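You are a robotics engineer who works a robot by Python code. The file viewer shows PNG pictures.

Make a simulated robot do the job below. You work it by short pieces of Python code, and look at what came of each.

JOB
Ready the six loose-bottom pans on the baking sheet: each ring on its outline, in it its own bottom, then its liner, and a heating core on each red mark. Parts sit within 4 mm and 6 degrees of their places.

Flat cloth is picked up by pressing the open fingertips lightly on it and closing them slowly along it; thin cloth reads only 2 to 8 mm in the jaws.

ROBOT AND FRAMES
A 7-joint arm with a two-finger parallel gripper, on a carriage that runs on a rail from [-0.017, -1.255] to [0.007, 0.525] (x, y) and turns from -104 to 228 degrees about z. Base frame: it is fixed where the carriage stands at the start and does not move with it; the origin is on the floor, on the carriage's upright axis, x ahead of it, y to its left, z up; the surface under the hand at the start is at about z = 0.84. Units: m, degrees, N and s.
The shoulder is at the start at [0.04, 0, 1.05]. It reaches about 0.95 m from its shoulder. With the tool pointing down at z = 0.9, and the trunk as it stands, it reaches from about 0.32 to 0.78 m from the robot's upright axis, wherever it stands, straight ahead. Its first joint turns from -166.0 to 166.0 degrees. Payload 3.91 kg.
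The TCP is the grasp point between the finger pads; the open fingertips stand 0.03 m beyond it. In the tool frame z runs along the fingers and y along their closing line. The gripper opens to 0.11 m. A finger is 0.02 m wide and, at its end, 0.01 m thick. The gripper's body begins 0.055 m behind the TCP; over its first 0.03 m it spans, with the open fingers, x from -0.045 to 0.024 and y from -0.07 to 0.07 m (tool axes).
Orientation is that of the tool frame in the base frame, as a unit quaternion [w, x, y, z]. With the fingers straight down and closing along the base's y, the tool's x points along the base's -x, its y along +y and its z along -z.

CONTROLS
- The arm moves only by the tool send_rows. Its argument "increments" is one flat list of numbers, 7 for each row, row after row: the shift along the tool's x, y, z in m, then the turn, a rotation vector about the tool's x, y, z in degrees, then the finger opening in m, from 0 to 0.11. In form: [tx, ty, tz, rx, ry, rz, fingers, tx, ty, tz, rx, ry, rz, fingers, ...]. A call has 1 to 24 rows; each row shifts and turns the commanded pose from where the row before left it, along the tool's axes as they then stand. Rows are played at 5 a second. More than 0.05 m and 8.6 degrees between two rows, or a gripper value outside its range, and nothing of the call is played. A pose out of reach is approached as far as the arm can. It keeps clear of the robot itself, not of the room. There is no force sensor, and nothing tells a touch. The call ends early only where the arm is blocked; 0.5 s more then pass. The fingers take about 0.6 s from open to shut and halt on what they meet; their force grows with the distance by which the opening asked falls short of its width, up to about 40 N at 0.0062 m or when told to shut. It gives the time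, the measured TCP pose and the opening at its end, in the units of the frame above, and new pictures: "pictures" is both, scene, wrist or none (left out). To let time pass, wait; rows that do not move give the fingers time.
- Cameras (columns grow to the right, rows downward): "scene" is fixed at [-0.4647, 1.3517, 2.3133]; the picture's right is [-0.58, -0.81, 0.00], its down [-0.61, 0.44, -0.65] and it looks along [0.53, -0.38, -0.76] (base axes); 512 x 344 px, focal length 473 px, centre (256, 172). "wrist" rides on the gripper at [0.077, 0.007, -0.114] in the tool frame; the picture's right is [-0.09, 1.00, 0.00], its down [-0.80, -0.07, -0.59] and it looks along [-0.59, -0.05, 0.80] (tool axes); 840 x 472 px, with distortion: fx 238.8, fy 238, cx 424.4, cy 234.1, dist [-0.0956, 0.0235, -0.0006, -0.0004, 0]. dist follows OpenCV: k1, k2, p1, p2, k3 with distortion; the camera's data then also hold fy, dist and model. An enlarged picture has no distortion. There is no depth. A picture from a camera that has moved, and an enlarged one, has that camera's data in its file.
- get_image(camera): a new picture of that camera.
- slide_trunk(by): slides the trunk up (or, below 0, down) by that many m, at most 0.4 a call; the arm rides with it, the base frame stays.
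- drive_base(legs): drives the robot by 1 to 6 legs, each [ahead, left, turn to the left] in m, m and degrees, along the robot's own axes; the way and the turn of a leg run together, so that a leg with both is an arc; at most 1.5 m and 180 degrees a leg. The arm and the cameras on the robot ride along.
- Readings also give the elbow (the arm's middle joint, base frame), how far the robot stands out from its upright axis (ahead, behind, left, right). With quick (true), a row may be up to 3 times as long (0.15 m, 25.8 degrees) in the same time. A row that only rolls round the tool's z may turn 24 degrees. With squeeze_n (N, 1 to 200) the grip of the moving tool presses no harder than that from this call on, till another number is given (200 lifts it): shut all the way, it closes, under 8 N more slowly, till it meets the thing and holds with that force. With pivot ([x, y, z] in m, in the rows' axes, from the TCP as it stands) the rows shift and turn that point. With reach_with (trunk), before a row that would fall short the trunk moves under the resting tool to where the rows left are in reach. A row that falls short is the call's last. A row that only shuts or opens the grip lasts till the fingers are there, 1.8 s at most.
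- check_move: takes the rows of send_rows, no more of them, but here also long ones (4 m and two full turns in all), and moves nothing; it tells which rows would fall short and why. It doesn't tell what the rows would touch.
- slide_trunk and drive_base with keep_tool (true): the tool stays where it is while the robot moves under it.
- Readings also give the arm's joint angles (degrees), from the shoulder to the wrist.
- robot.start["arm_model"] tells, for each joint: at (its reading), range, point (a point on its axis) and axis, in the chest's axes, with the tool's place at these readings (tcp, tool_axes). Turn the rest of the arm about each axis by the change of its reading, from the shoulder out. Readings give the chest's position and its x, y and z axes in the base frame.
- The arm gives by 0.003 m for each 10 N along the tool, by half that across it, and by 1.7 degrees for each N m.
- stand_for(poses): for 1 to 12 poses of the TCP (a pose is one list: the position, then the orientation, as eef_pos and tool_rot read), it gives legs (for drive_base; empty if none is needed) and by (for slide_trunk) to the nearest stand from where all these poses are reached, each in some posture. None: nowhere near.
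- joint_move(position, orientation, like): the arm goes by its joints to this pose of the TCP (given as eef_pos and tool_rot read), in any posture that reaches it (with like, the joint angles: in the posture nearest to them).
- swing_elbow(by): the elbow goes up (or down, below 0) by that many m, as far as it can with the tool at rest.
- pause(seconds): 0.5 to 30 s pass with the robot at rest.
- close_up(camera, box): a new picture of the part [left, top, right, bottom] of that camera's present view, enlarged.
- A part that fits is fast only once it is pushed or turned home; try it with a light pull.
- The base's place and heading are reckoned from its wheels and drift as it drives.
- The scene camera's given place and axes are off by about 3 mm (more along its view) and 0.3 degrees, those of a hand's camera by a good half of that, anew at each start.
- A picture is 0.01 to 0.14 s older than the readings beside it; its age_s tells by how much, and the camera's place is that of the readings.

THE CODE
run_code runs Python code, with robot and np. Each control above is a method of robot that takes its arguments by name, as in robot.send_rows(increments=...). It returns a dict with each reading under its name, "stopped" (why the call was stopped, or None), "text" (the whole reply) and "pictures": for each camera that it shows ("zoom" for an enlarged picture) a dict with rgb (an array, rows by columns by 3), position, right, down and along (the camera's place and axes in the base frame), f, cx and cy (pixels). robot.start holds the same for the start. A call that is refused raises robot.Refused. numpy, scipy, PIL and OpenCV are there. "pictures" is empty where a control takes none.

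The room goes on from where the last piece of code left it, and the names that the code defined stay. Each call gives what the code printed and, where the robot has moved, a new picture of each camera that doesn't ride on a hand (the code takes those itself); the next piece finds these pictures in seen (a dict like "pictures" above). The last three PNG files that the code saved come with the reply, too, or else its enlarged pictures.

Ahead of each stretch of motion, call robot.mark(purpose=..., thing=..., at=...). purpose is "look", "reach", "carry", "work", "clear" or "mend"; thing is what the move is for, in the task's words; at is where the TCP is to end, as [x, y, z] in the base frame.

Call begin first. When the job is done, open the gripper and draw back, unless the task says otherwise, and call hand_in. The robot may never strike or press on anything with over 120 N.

Request:
begin()

```text
The code runs in /workdir/runs/start0.
time: 0.0
eef_pos: [0.4643, 0.0388, 1.1393]
tool_rot: [0.0, 0.0, 1.0, 0.0]
opening: 0.1099
joint angles: [-32.4, 6.0, -29.3, 103.5, 3.1, 71.4, 2.2]
elbow: [0.1134, 0.0237, 1.4239]
trunk travel left (down, up): [-0.495, 0.095]
robot x, y, heading: [-0.0016, 0.0008, 0.1]
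stands out: [0.509, 0.209, 0.736, 1.467]
chest position: [0.0002, 0.0005, 1.049]
chest axes: [[1.0, 0.0, 0.0], [0.0, 1.0, 0.0], [0.0, 0.0, 1.0]]
at 0 s; pictures: scene
```

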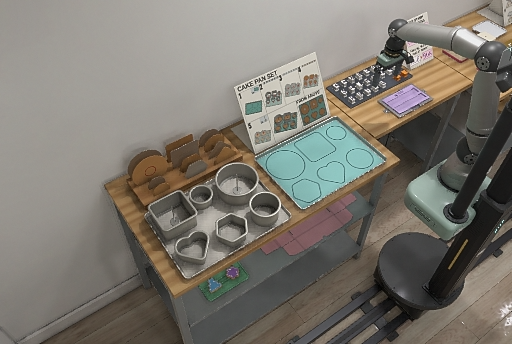

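```python
print(robot.start.keys())
print(robot.start['text'] if 'text' in robot.start else '')
print(robot.start['arm_model'])
from PIL import Image
import cv2
def save(p,name,scale=1):
    im=Image.fromarray(p['rgb'].astype(np.uint8))
    if scale!=1: im=im.resize((int(im.width*scale),int(im.height*scale)),Image.LANCZOS)
    im.save(name)
r=robot.close_up(camera='scene',box=[225,45,345,160]); z1=r['pictures']['zoom']; save(z1,'a.png'); print(z1['rgb'].shape,{k:v for k,v in z1.items() if k!='rgb'})
r=robot.close_up(camera='scene',box=[120,120,300,290]); z2=r['pictures']['zoom']; save(z2,'b.png')
r=robot.close_up(camera='scene',box=[245,105,395,220]); z3=r['pictures']['zoom']; save(z3,'c.png')
```

```text
dict_keys(['stopped', 'text', 'time', 'eef_pos', 'tool_rot', 'opening', 'joint angles', 'elbow', 'trunk travel left (down, up)', 'robot x, y, heading', 'stands out', 'chest position', 'chest axes', 'pictures', 'arm_model'])
time: 0.0
eef_pos: [0.4643, 0.0388, 1.1393]
tool_rot: [0.0, 0.0, 1.0, 0.0]
opening: 0.1099
joint angles: [-32.4, 6.0, -29.3, 103.5, 3.1, 71.4, 2.2]
elbow: [0.1134, 0.0237, 1.4239]
trunk travel left (down, up): [-0.495, 0.095]
robot x, y, heading: [-0.0016, 0.0008, 0.1]
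stands out: [0.509, 0.209, 0.736, 1.467]
chest position: [0.0002, 0.0005, 1.049]
chest axes: [[1.0, 0.0, 0.0], [0.0, 1.0, 0.0], [0.0, 0.0, 1.0]]
{'at': [-32.36, 5.96, -29.32, 103.45, 3.07, 71.37, 2.2], 'range': [[-164.0, 164.0], [-84.0, 118.0], [-147.0, 147.0], [2.0, 147.0], [-164.0, 164.0], [-115.0, 115.0], [-172.0, 172.0]], 'point': [[0.04, 0.0, -0.16], [0.04, 0.0, 0.0], [0.05, 0.0063, 0.1134], [0.1109, 0.023, 0.3745], [0.232, 0.0297, 0.3735], [0.4638, 0.0386, 0.2953], [0.4638, 0.0385, 0.2253]], 'axis': [[0.0, 0.0, -1.0], [-0.5353, 0.8447, 0.0], [0.0877, 0.0556, 0.9946], [-0.0553, 0.9972, -0.0509], [0.9469, 0.0362, -0.3194], [-0.0382, 0.9993, 0.0], [0.0, 0.0, -1.0]], 'slides': [False, False, False, False, False, False, False], 'tcp': [0.4638, 0.0385, 0.0903], 'tool_axes': [[-1.0, 0.0002, 0.0], [0.0002, 1.0, 0.0], [0.0, 0.0, -1.0]]}
(344, 512, 3) {'position': array([-0.4647,  1.3517,  2.3133]), 'right': array([-0.5849, -0.8111,  0.    ]), 'down': array([-0.6143,  0.4429, -0.6531]), 'along': array([ 0.5297, -0.382 , -0.7573]), 'f': 1413.6, 'cx': 169.3, 'cy': 379.9, 'age_s': 0.035}
at 0 s; pictures: a.png, b.png, c.png
```

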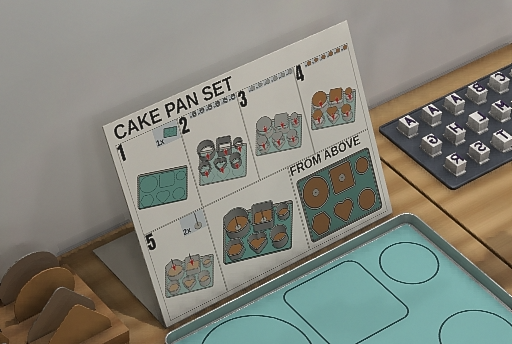

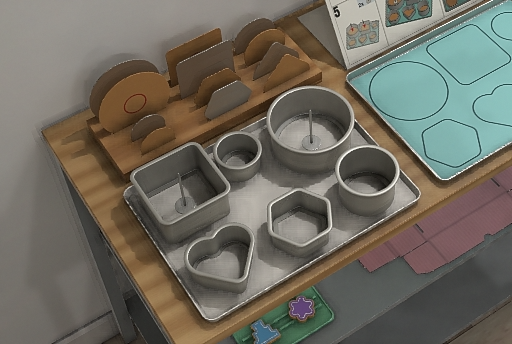

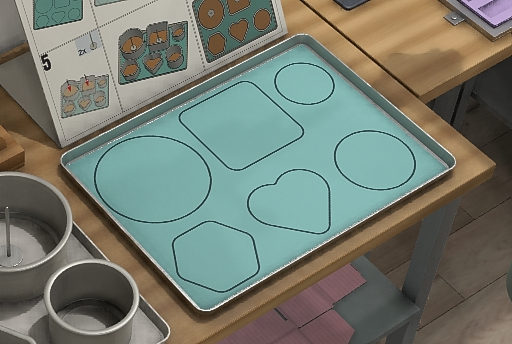

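```python
def cu(box,name,cam='scene',scale=2):
    r=robot.close_up(camera=cam,box=box); z=r['pictures']['zoom']; save(z,name,scale); return z
z=cu([232,70,292,150],'a.png')
z=cu([280,48,335,130],'b.png')
zr=cu([122,125,240,205],'c.png')
```

```text
at 0 s; pictures: a.png, b.png, c.png
```

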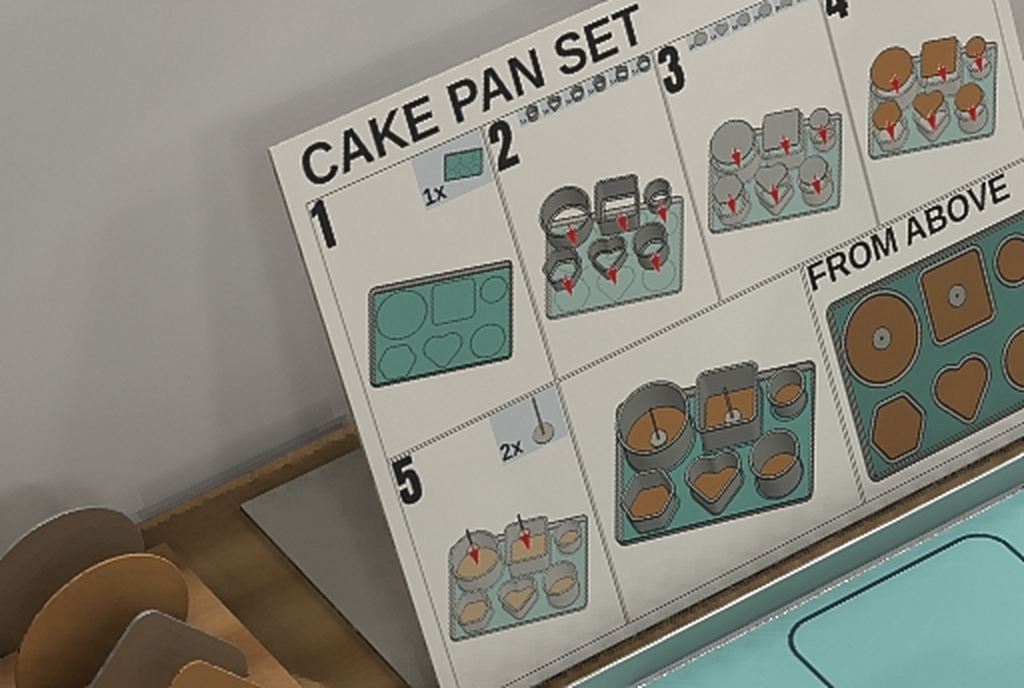

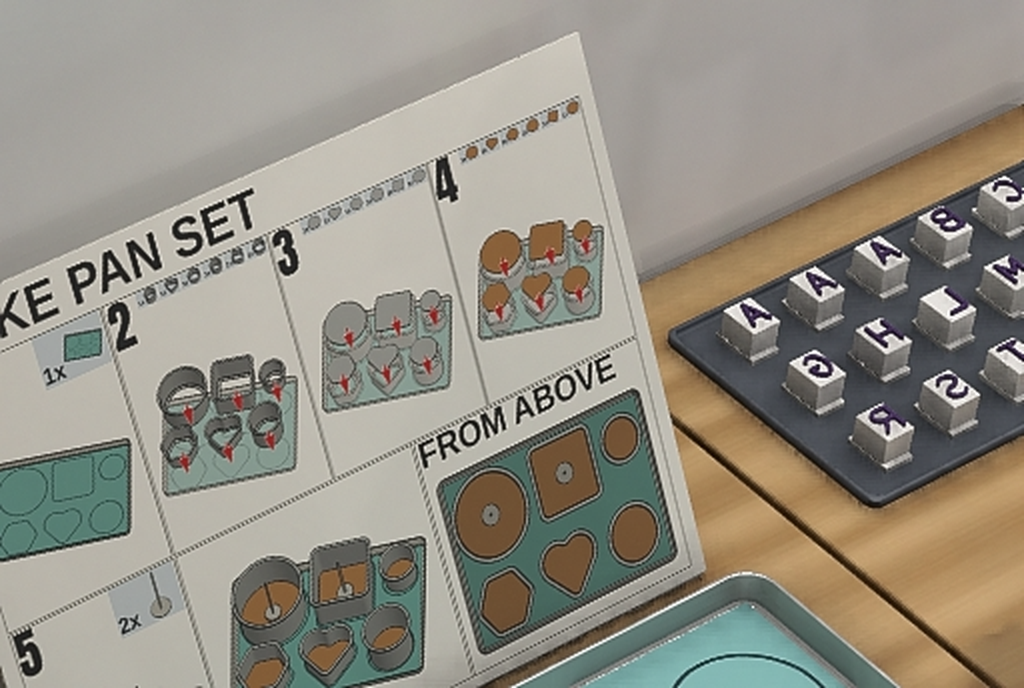

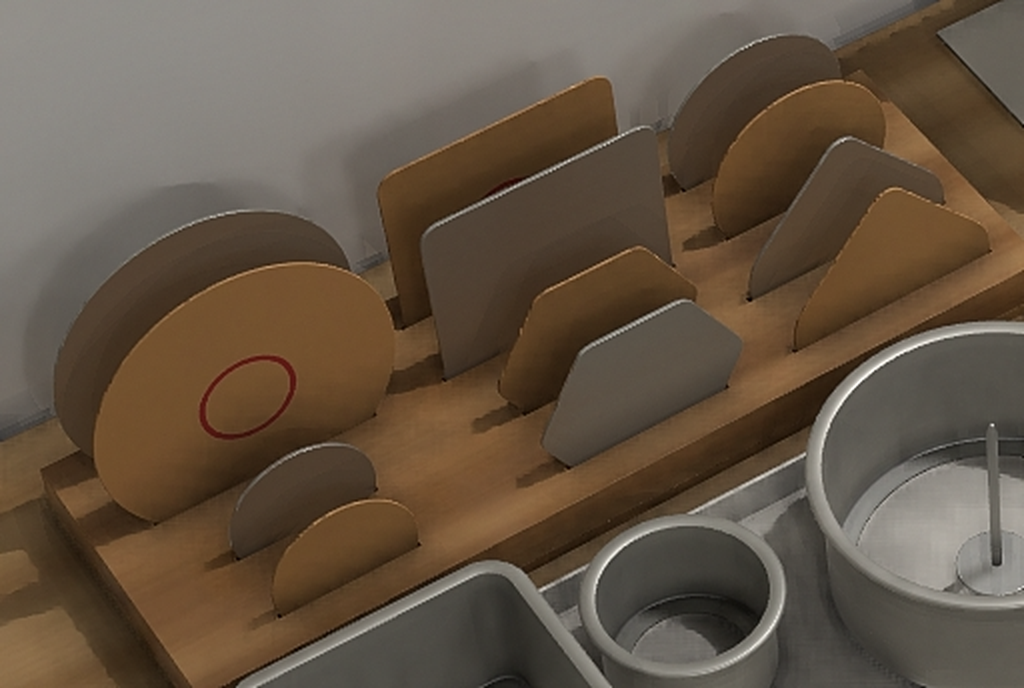

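```python
za=cu([140,180,225,240],'a.png')
zb=cu([205,155,290,230],'b.png')
zc=cu([165,205,255,280],'c.png')
def ray(p,u,v):
    d=np.array(p['along'])+np.array(p['right'])*(u-p['cx'])/p['f']+np.array(p['down'])*(v-p['cy'])/p['f']
    return d
def bp(p,u,v,z):
    d=ray(p,u,v); o=np.array(p['position']); return o+d*(z-o[2])/d[2]
S=robot.start['pictures']['scene']
for n,(u,v) in dict(sheetBL=(256,155),sheetBR=(335,117),sheetFR=(386,160),sheetFL=(302,210),trayBL=(146,214),trayFL=(188,279),trayFR=(291,216),tabFL=(172,296),tabBL=(104,185),tabFR=(400,160)).items():
    print(n,bp(S,u,v,0.84).round(3))
```

```text
sheetBL [0.643 0.553 0.84 ]
sheetBR [0.624 0.121 0.84 ]
sheetFR [0.3   0.126 0.84 ]
sheetFL [0.306 0.578 0.84 ]
trayBL [0.64  1.074 0.84 ]
trayFL [0.308 1.083 0.84 ]
trayFR [0.308 0.63  0.84 ]
tabFL [0.285 1.159 0.84 ]
tabBL [0.867 1.145 0.84 ]
tabFR [0.265 0.078 0.84 ]
at 0 s; pictures: a.png, b.png, c.png
```

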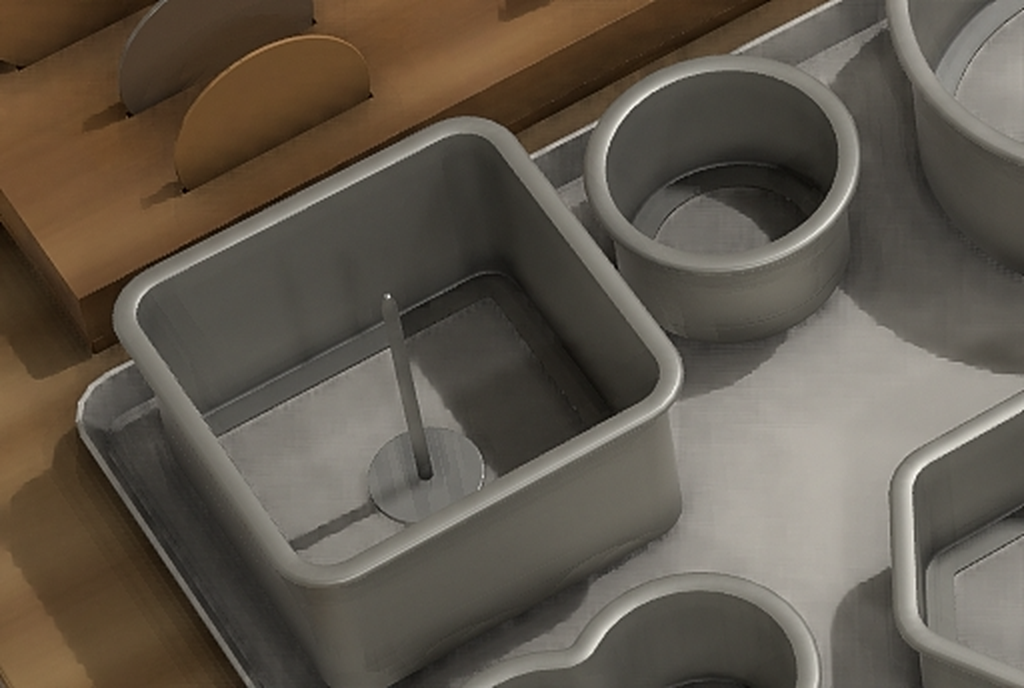

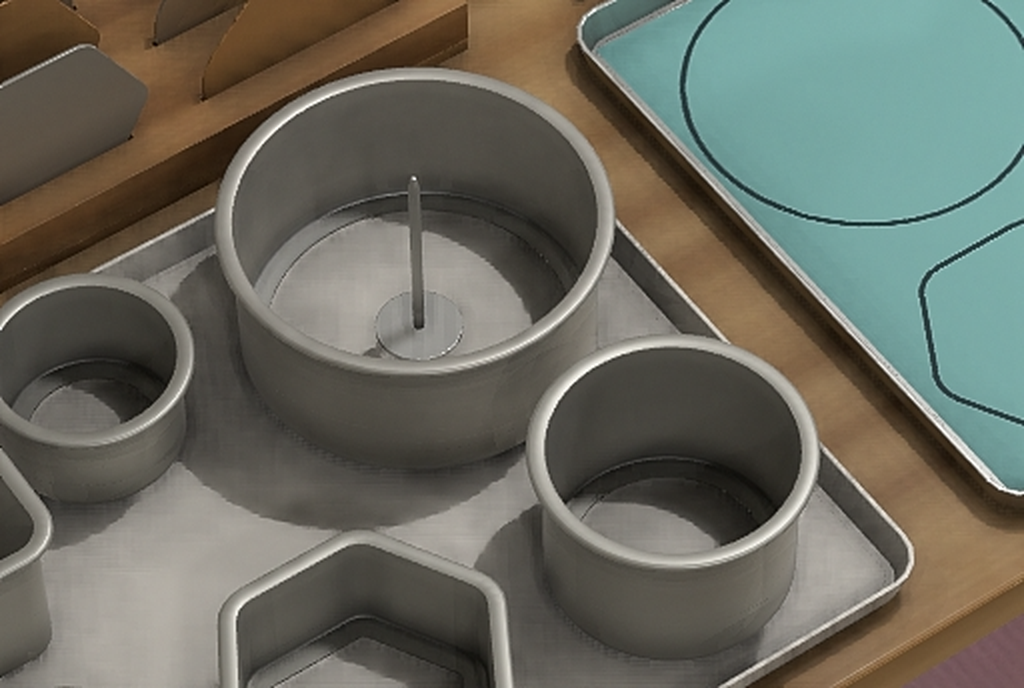

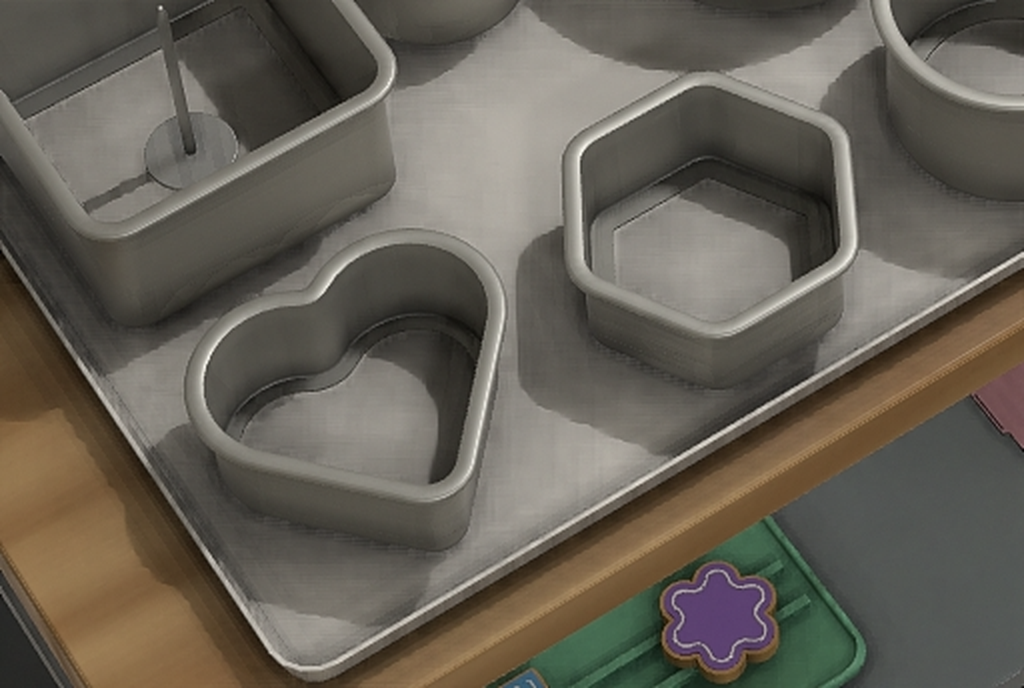

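```python
slots={'bigL':[(157,523),(376,414)],'smallB':[(237,558),(376,489)],'smallL':[(280,615),(418,545)],'sqL':[(402,327)],'sqB':[(444,379),(674,265)],'hexL':[(524,413)],'hexB':[(568,467),(727,387)],'medB':[(683,190)],'medL':[(727,240)],'heartB':[(749,299)],'heartL':[(795,351),(989,251)]}
for k,v in slots.items():
    print(k,[bp(zr,u/2,w/2,0.87).round(3) for u,w in v])
print('rack corners',[bp(zr,u/2,w/2,0.87).round(3) for u,w in [(41,468),(862,72)]], bp(za,80/2,300/2,0.87), bp(za,92/2,352/2,0.84), bp(zb,467/2,2/2,0.87), bp(zb,467/2,48/2,0.84))
from scipy.spatial.transform import Rotation as Rot
def q_of(R):
    q=Rot.from_matrix(R).as_quat(); return [q[3],q[0],q[1],q[2]]
def R_of(q): return Rot.from_quat([q[1],q[2],q[3],q[0]]).as_matrix()
def Rz(a): return Rot.from_euler('z',a,degrees=True).as_matrix()
def Ry(a): return Rot.from_euler('y',a,degrees=True).as_matrix()
def Rx(a): return Rot.from_euler('x',a,degrees=True).as_matrix()
R0=R_of([0,0,1,0])
for p in [[0.75,1.0,1.0],[0.7,1.0,0.95],[0.55,1.0,0.9],[0.75,0.7,0.95]]:
    r=robot.stand_for(poses=[p+q_of(Rz(90)@R0)]); print(p,r['text'])
```

```text
bigL [array([0.754, 1.037, 0.87 ]), array([0.754, 0.924, 0.87 ])]
smallB [array([0.714, 1.016, 0.87 ]), array([0.713, 0.946, 0.87 ])]
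smallL [array([0.674, 1.016, 0.87 ]), array([0.673, 0.946, 0.87 ])]
sqL [array([0.795, 0.887, 0.87 ])]
sqB [array([0.754, 0.887, 0.87 ]), array([0.753, 0.761, 0.87 ])]
hexL [array([0.714, 0.867, 0.87 ])]
hexB [array([0.673, 0.867, 0.87 ]), array([0.672, 0.782, 0.87 ])]
medB [array([0.794, 0.731, 0.87 ])]
medL [array([0.752, 0.732, 0.87 ])]
heartB [array([0.713, 0.743, 0.87 ])]
heartL [array([0.672, 0.743, 0.87 ]), array([0.672, 0.632, 0.87 ])]
rack corners [array([0.815, 1.065, 0.87 ]), array([0.811, 0.615, 0.87 ])] [0.65274552 1.06616701 0.87      ] [0.65408966 1.06694419 0.84      ] [0.65226915 0.61496886 0.87      ] [0.6518629 0.6160326 0.84     ]
[0.75, 1.0, 1.0] legs: None
by: None
[0.7, 1.0, 0.95] legs: None
by: None
[0.55, 1.0, 0.9] legs: [[0.0071, 0.5292, 0.0]]
by: 0.0
[0.75, 0.7, 0.95] legs: None
by: None
at 0 s; pictures: scene
```

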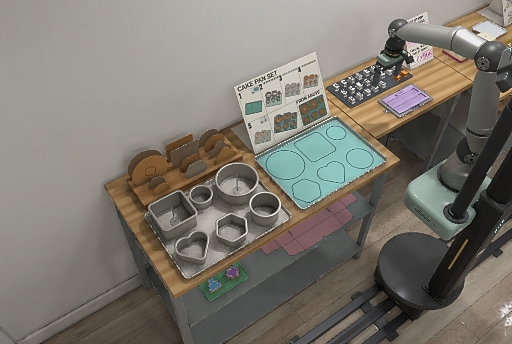

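```python
r=robot.get_image(camera='wrist'); W0=r['pictures']['wrist']; save(W0,'a.png',1.5); print({k:v for k,v in W0.items() if k!='rgb'})
zh=cu([360,15,445,85],'b.png')
def proj(p,P):
    P=np.atleast_2d(P)-np.array(p['position']); z=P@np.array(p['along'])
    x=P@np.array(p['right'])/z; y=P@np.array(p['down'])/z
    if 'dist' in p and p['dist'] is not None:
        k1,k2,p1,p2,k3=p['dist']; r2=x*x+y*y; s=1+k1*r2+k2*r2*r2+k3*r2**3
        x,y=x*s+2*p1*x*y+p2*(r2+2*x*x), y*s+p1*(r2+2*y*y)+2*p2*x*y
    return np.c_[p['cx']+p['f']*x,p['cy']+p.get('fy',p['f'])*y]
print(proj(zh,[[0.4643,0.0388,1.1393],[0.4643,0.0388+0.055,1.1093],[0.4643,0.0388-0.055,1.1093]])*2)
zz=cu([330,60,512,344],'c.png')
```

```text
{'position': array([0.3872, 0.0447, 1.2548]), 'right': array([ 8.850e-02,  9.961e-01, -5.000e-04]), 'down': array([ 0.8011, -0.0709,  0.5943]), 'along': array([ 0.5919, -0.053 , -0.8042]), 'f': 238.8, 'cx': 424.4, 'cy': 234.1, 'fy': 238.0, 'dist': array([-0.0956,  0.0235, -0.0006, -0.0004,  0.    ]), 'model': 'radial', 'age_s': 0.015}
[[358.79405172 592.14624709]
 [247.67278954 701.34120368]
 [437.14487356 602.23823898]]
at 0 s; pictures: a.png, b.png, c.png
```

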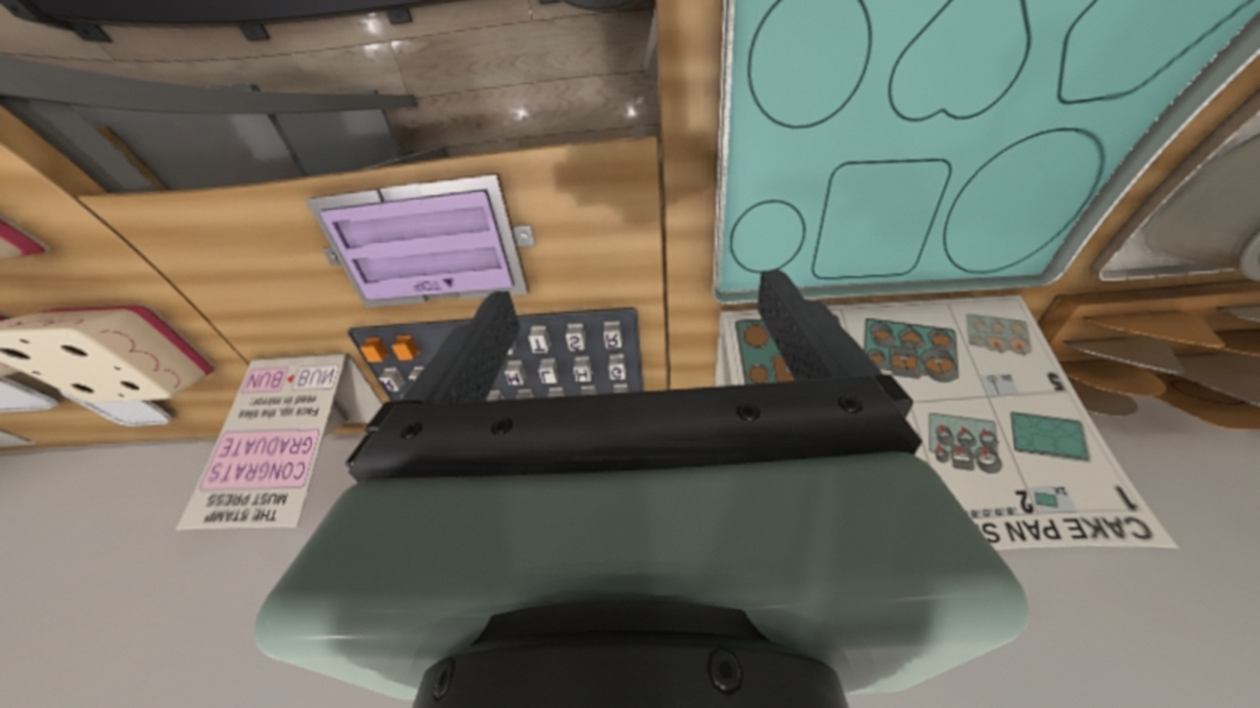

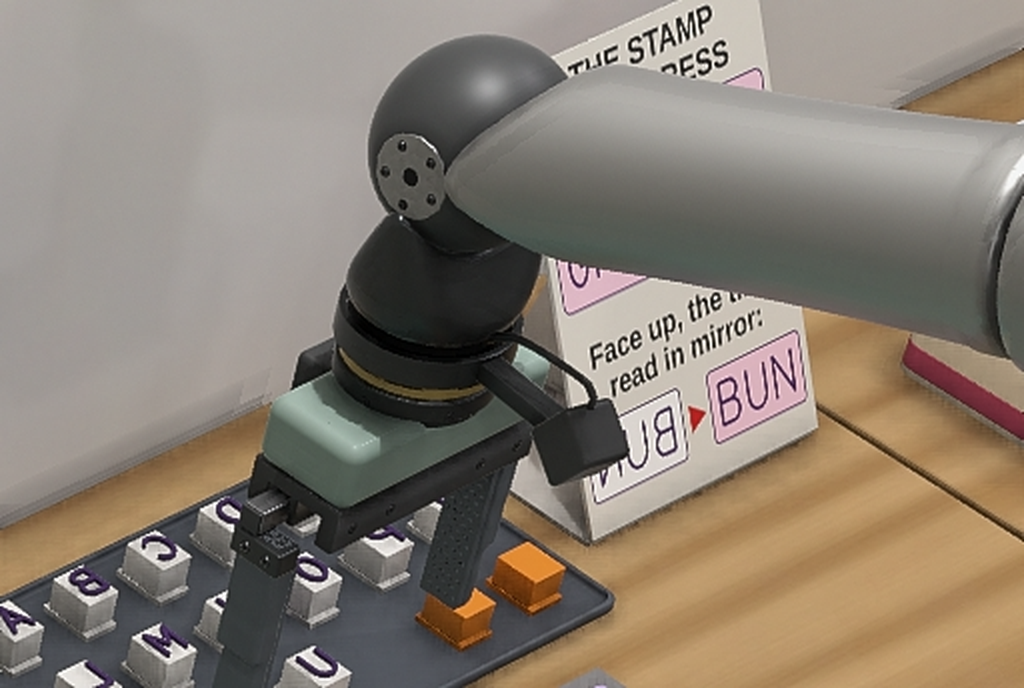

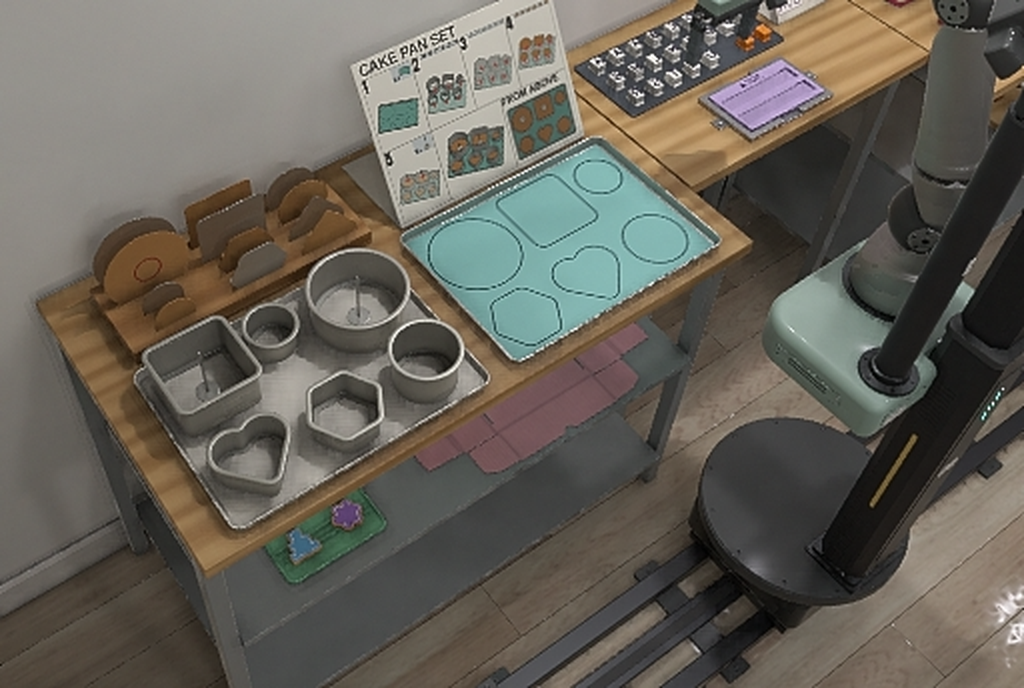

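```python
import pickle
def tiles(cam,box,zoom=5):
    Wd,Ht=(512,344) if cam=='scene' else (840,472)
    tw,th=Wd/zoom,Ht/zoom
    nx=int(np.ceil((box[2]-box[0])/(tw*0.9))); ny=int(np.ceil((box[3]-box[1])/(th*0.9)))
    xs=np.linspace(box[0],box[2]-tw,nx) if nx>1 else [(box[0]+box[2]-tw)/2]
    ys=np.linspace(box[1],box[3]-th,ny) if ny>1 else [(box[1]+box[3]-th)/2]
    out=[]
    for x in xs:
        for y in ys:
            x=min(max(x,0),Wd-tw); y=min(max(y,0),Ht-th)
            b=[int(x),int(y),int(x+tw),int(y+th)]
            out.append(robot.close_up(camera=cam,box=b)['pictures']['zoom'])
    return out
def sample(pics,P):
    sh=P.shape[:-1]; P=P.reshape(-1,3); out=np.zeros((len(P),3),np.float32); best=np.full(len(P),-1.0)
    for p in pics:
        uv=proj(p,P); H,W=p['rgb'].shape[:2]
        zz=(P-np.array(p['position']))@np.array(p['along'])
        m=np.minimum(np.minimum(uv[:,0],W-1-uv[:,0]),np.minimum(uv[:,1],H-1-uv[:,1]))
        ok=(m>0)&(zz>0.01); sc=np.where(ok,m+p['f']*10,-1); sel=sc>best
        if sel.any():
            from scipy.ndimage import map_coordinates
            for c in range(3): out[sel,c]=map_coordinates(p['rgb'][...,c].astype(np.float32),[uv[sel,1]+PIXOFF,uv[sel,0]+PIXOFF],order=1,mode='nearest')
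            best[sel]=sc[sel]
    return out.reshape(*sh,3)
PIXOFF=-0.5
def ortho(pics,z,xr,yr,res=0.0005):
    xs=np.arange(xr[1],xr[0],-res); ys=np.arange(yr[1],yr[0],-res)
    X,Y=np.meshgrid(xs,ys,indexing='ij')
    return sample(pics,np.stack([X,Y,np.full_like(X,z)],-1))
def sv(a,name): Image.fromarray(np.clip(a,0,255).astype(np.uint8)).save(name)
ST0=tiles('scene',[110,110,400,295],6); print(len(ST0))
WT0=tiles('wrist',[470,0,840,290],4); print(len(WT0),{k:v for k,v in WT0[0].items() if k!='rgb'})
a=ortho(ST0,0.842,(0.28,0.66),(0.10,0.60)); b=ortho(WT0,0.842,(0.28,0.66),(0.10,0.60))
sv(a,'a.png'); sv(b,'b.png'); sv(np.stack([a[...,1],b[...,1],b[...,1]],-1),'c.png')
```

```text
16
6 {'position': array([0.3872, 0.0447, 1.2548]), 'right': array([ 8.850e-02,  9.961e-01, -5.000e-04]), 'down': array([ 0.8011, -0.0709,  0.5943]), 'along': array([ 0.5919, -0.053 , -0.8042]), 'f': 813.4, 'cx': -142.3, 'cy': 881.1, 'age_s': 0.015}
at 0 s; pictures: a.png, b.png, c.png
```

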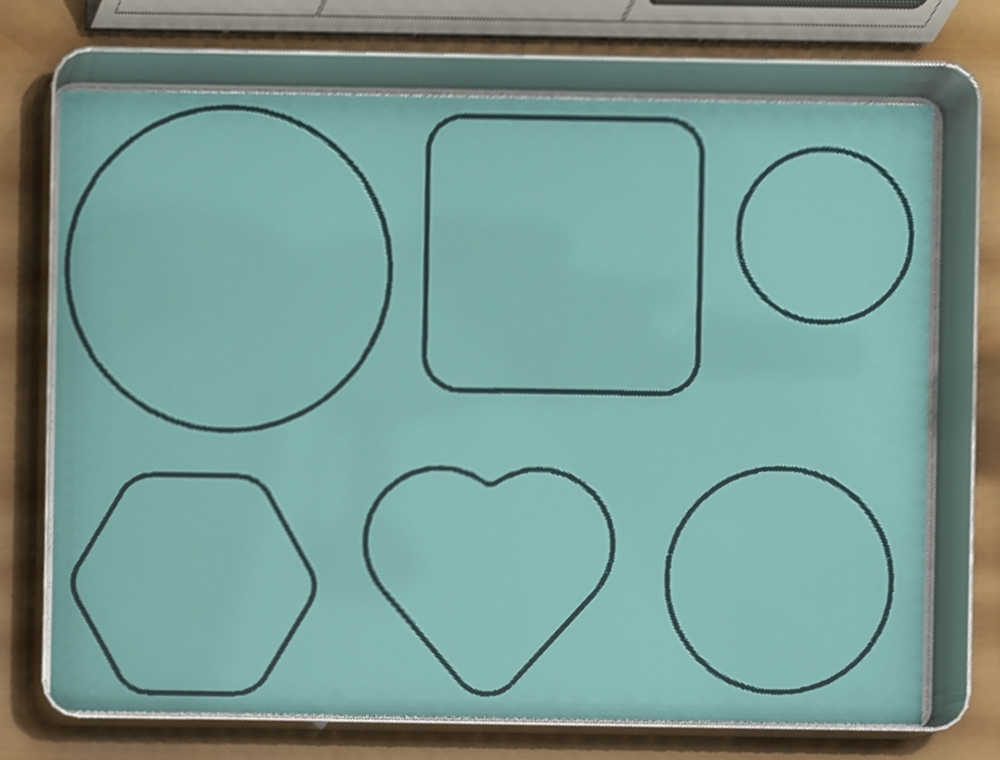

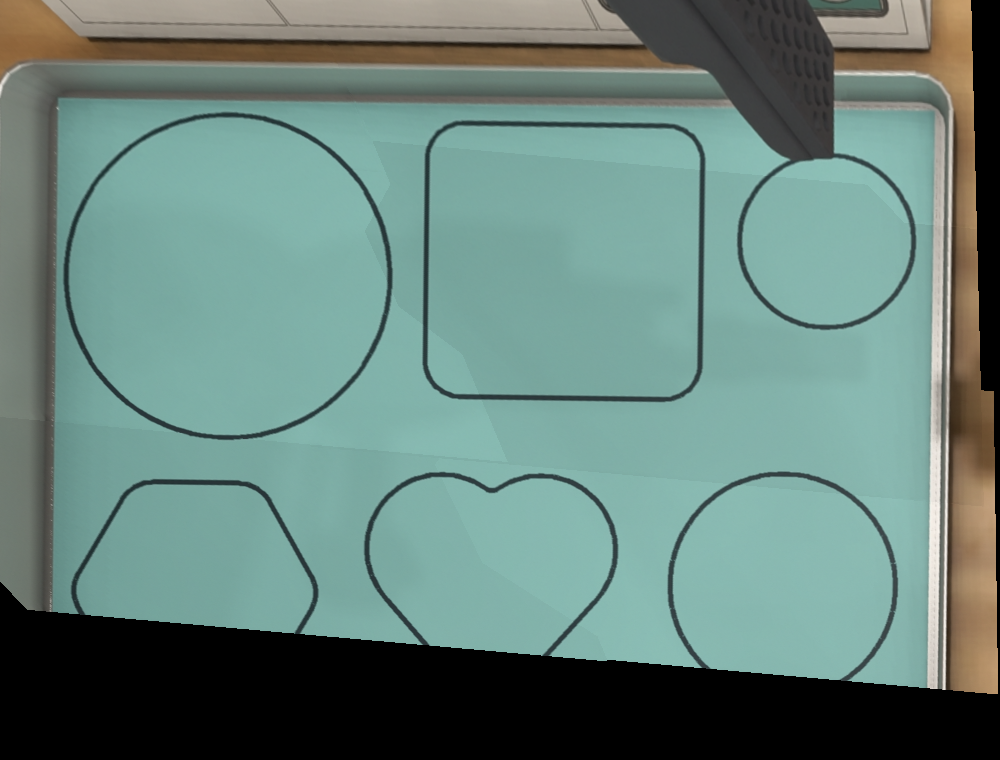

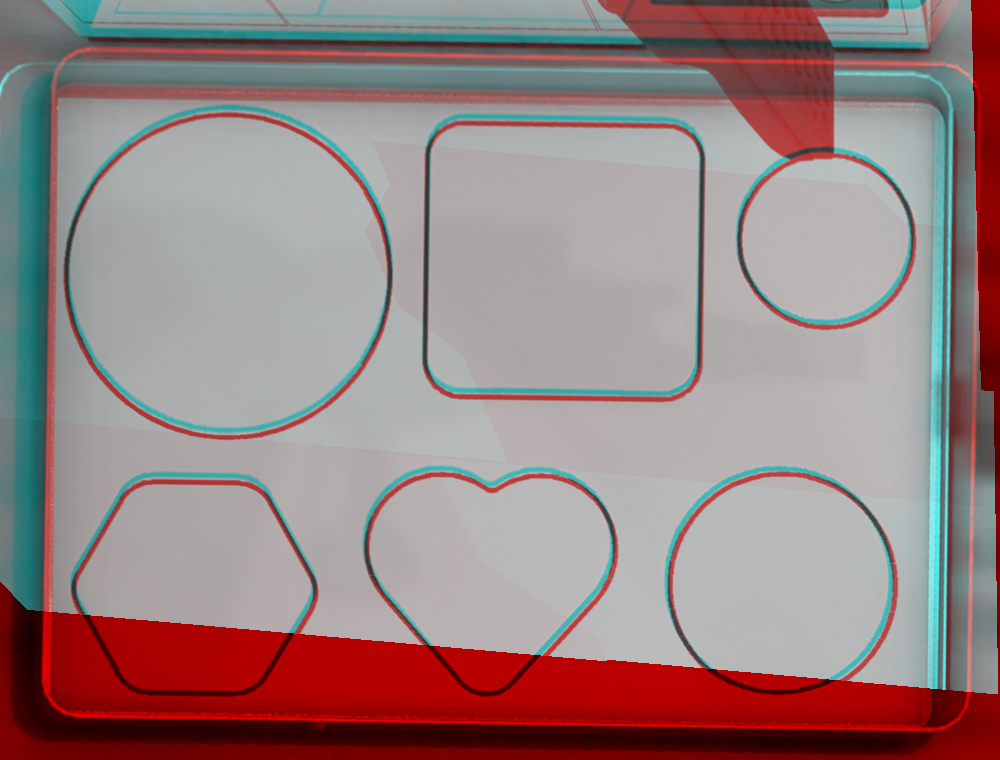

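```python
def vplane(pics,x,yr,zr_,res=0.0005):
    zs=np.arange(zr_[1],zr_[0],-res); ys=np.arange(yr[1],yr[0],-res)
    Z,Y=np.meshgrid(zs,ys,indexing='ij')
    return sample(pics,np.stack([np.full_like(Z,x),Y,Z],-1))
def grid(a,r0,c0,res,step=0.02):
    a=np.clip(a,0,255).astype(np.uint8).copy()
    for v in np.arange(np.floor(r0/step)*step,r0-a.shape[0]*res,-step):
        i=int(round((r0-v)/res)); a[i:i+1,::4]=(0,255,255); cv2.putText(a,'%.2f'%v,(0,i),0,0.35,(255,255,0),1)
    for v in np.arange(np.floor(c0/step)*step,c0-a.shape[1]*res,-step):
        j=int(round((c0-v)/res)); a[::4,j:j+1]=(0,255,255); cv2.putText(a,'%.2f'%v,(j,10),0,0.35,(255,255,0),1)
    return a
rows=[grid(vplane(ST0,x,(0.60,1.08),(0.84,1.02),0.0004)*1.3,1.02,1.08,0.0004) for x in (0.673,0.713,0.7535,0.794)]
sv(np.vstack(rows[:2]),'a.png'); sv(np.vstack(rows[2:]),'b.png')
sv(grid(ortho(ST0,0.843,(0.28,0.72),(0.56,1.10)),0.72,1.10,0.0005),'c.png')
```

```text
at 0 s; pictures: a.png, b.png, c.png
```

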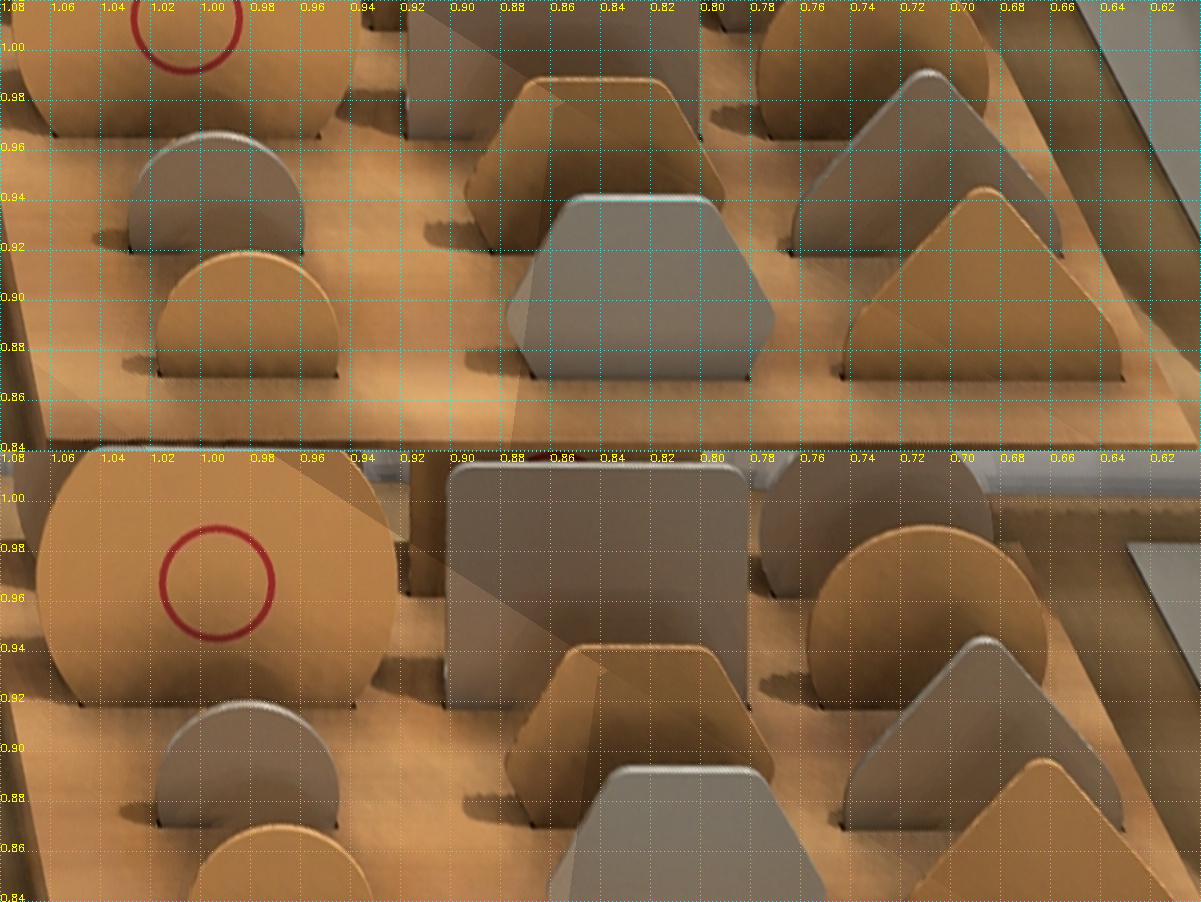

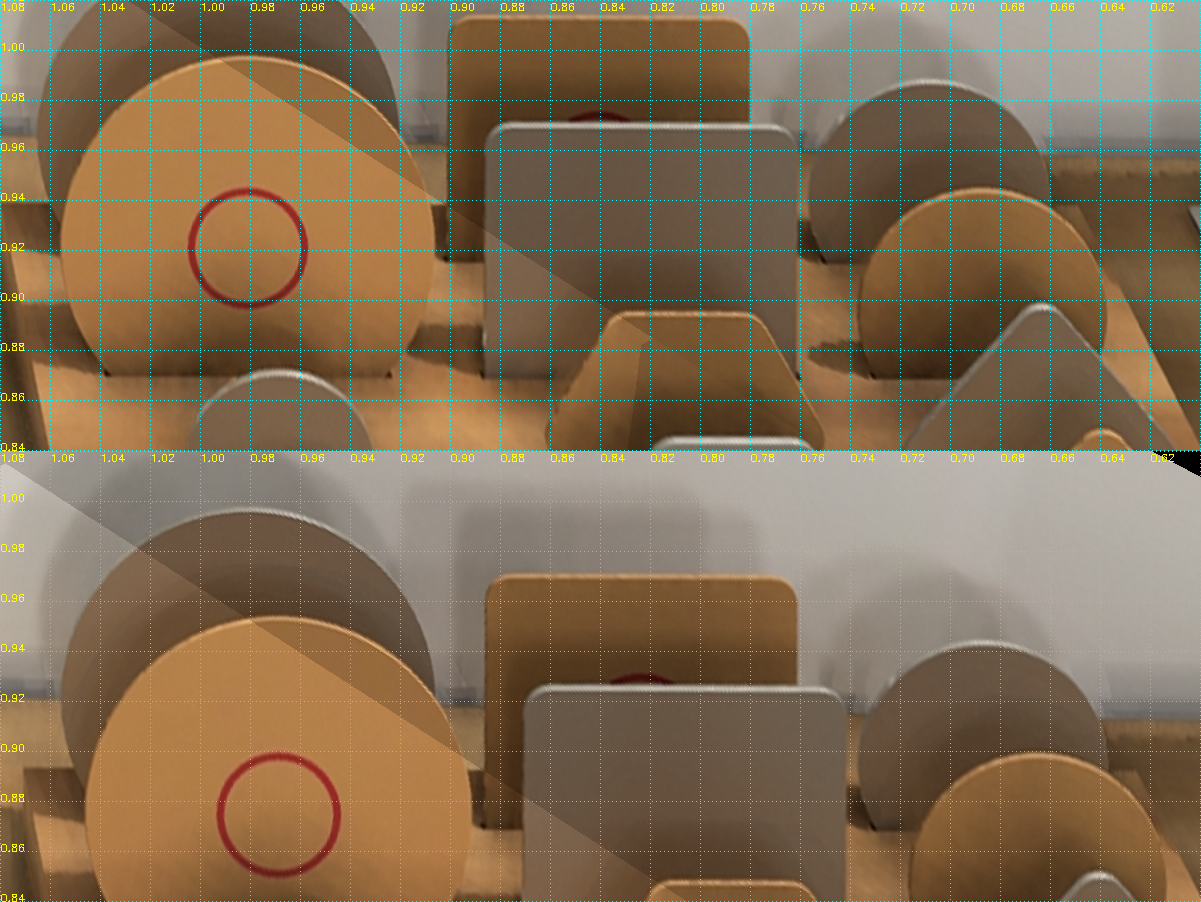

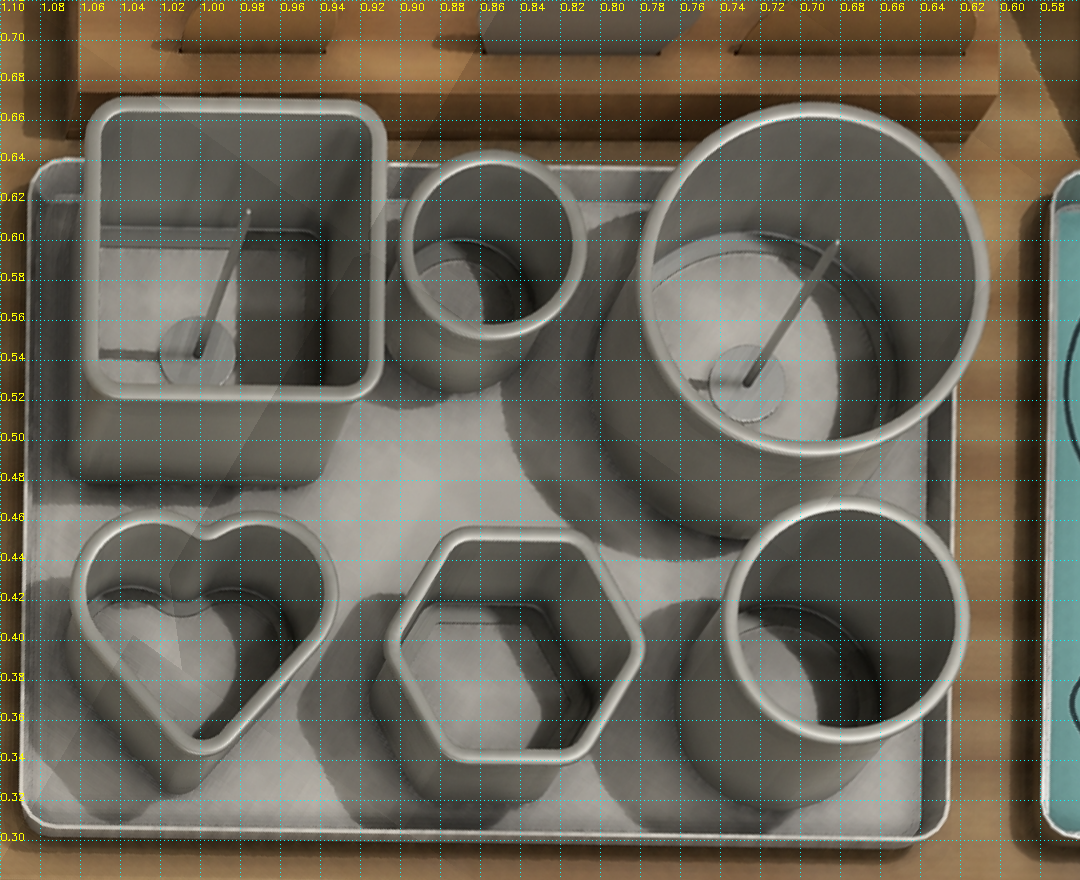

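```python
f1=cu([270,180,410,270],'a.png','wrist',1.5)
f2=cu([470,170,610,260],'b.png','wrist',1.5)
f3=cu([365,40,435,98],'c.png')
st=robot.start; Rt=R_of(st['tool_rot']); pt=np.array(st['eef_pos'])
print(Rt.T@(W0['position']-pt), Rt.T@W0['right'],Rt.T@W0['down'],Rt.T@W0['along'])
for f,s in ((f1,-1),(f2,1)):
    print(f['f'],[ (proj(f,pt+Rt@np.array([x,s*y,0.03]))[0]*1.5).round(0) for x in (0.01,-0.01) for y in (0.055,0.065)])
print(st['eef_pos'],st['tool_rot'],st['joint angles'])
```

```text
[ 0.0771  0.0059 -0.1155] [-8.850e-02  9.961e-01  5.000e-04] [-0.8011 -0.0709 -0.5943] [-0.5919 -0.053   0.8042]
1203.7 [array([677., 107.]), array([567., 116.]), array([738., 298.]), array([635., 305.])]
1181.4 [array([359.,  90.]), array([476.,  81.]), array([333., 291.]), array([441., 283.])]
[0.4643, 0.0388, 1.1393] [0.0, 0.0, 1.0, 0.0] [-32.4, 6.0, -29.3, 103.5, 3.1, 71.4, 2.2]
at 0 s; pictures: a.png, b.png, c.png
```

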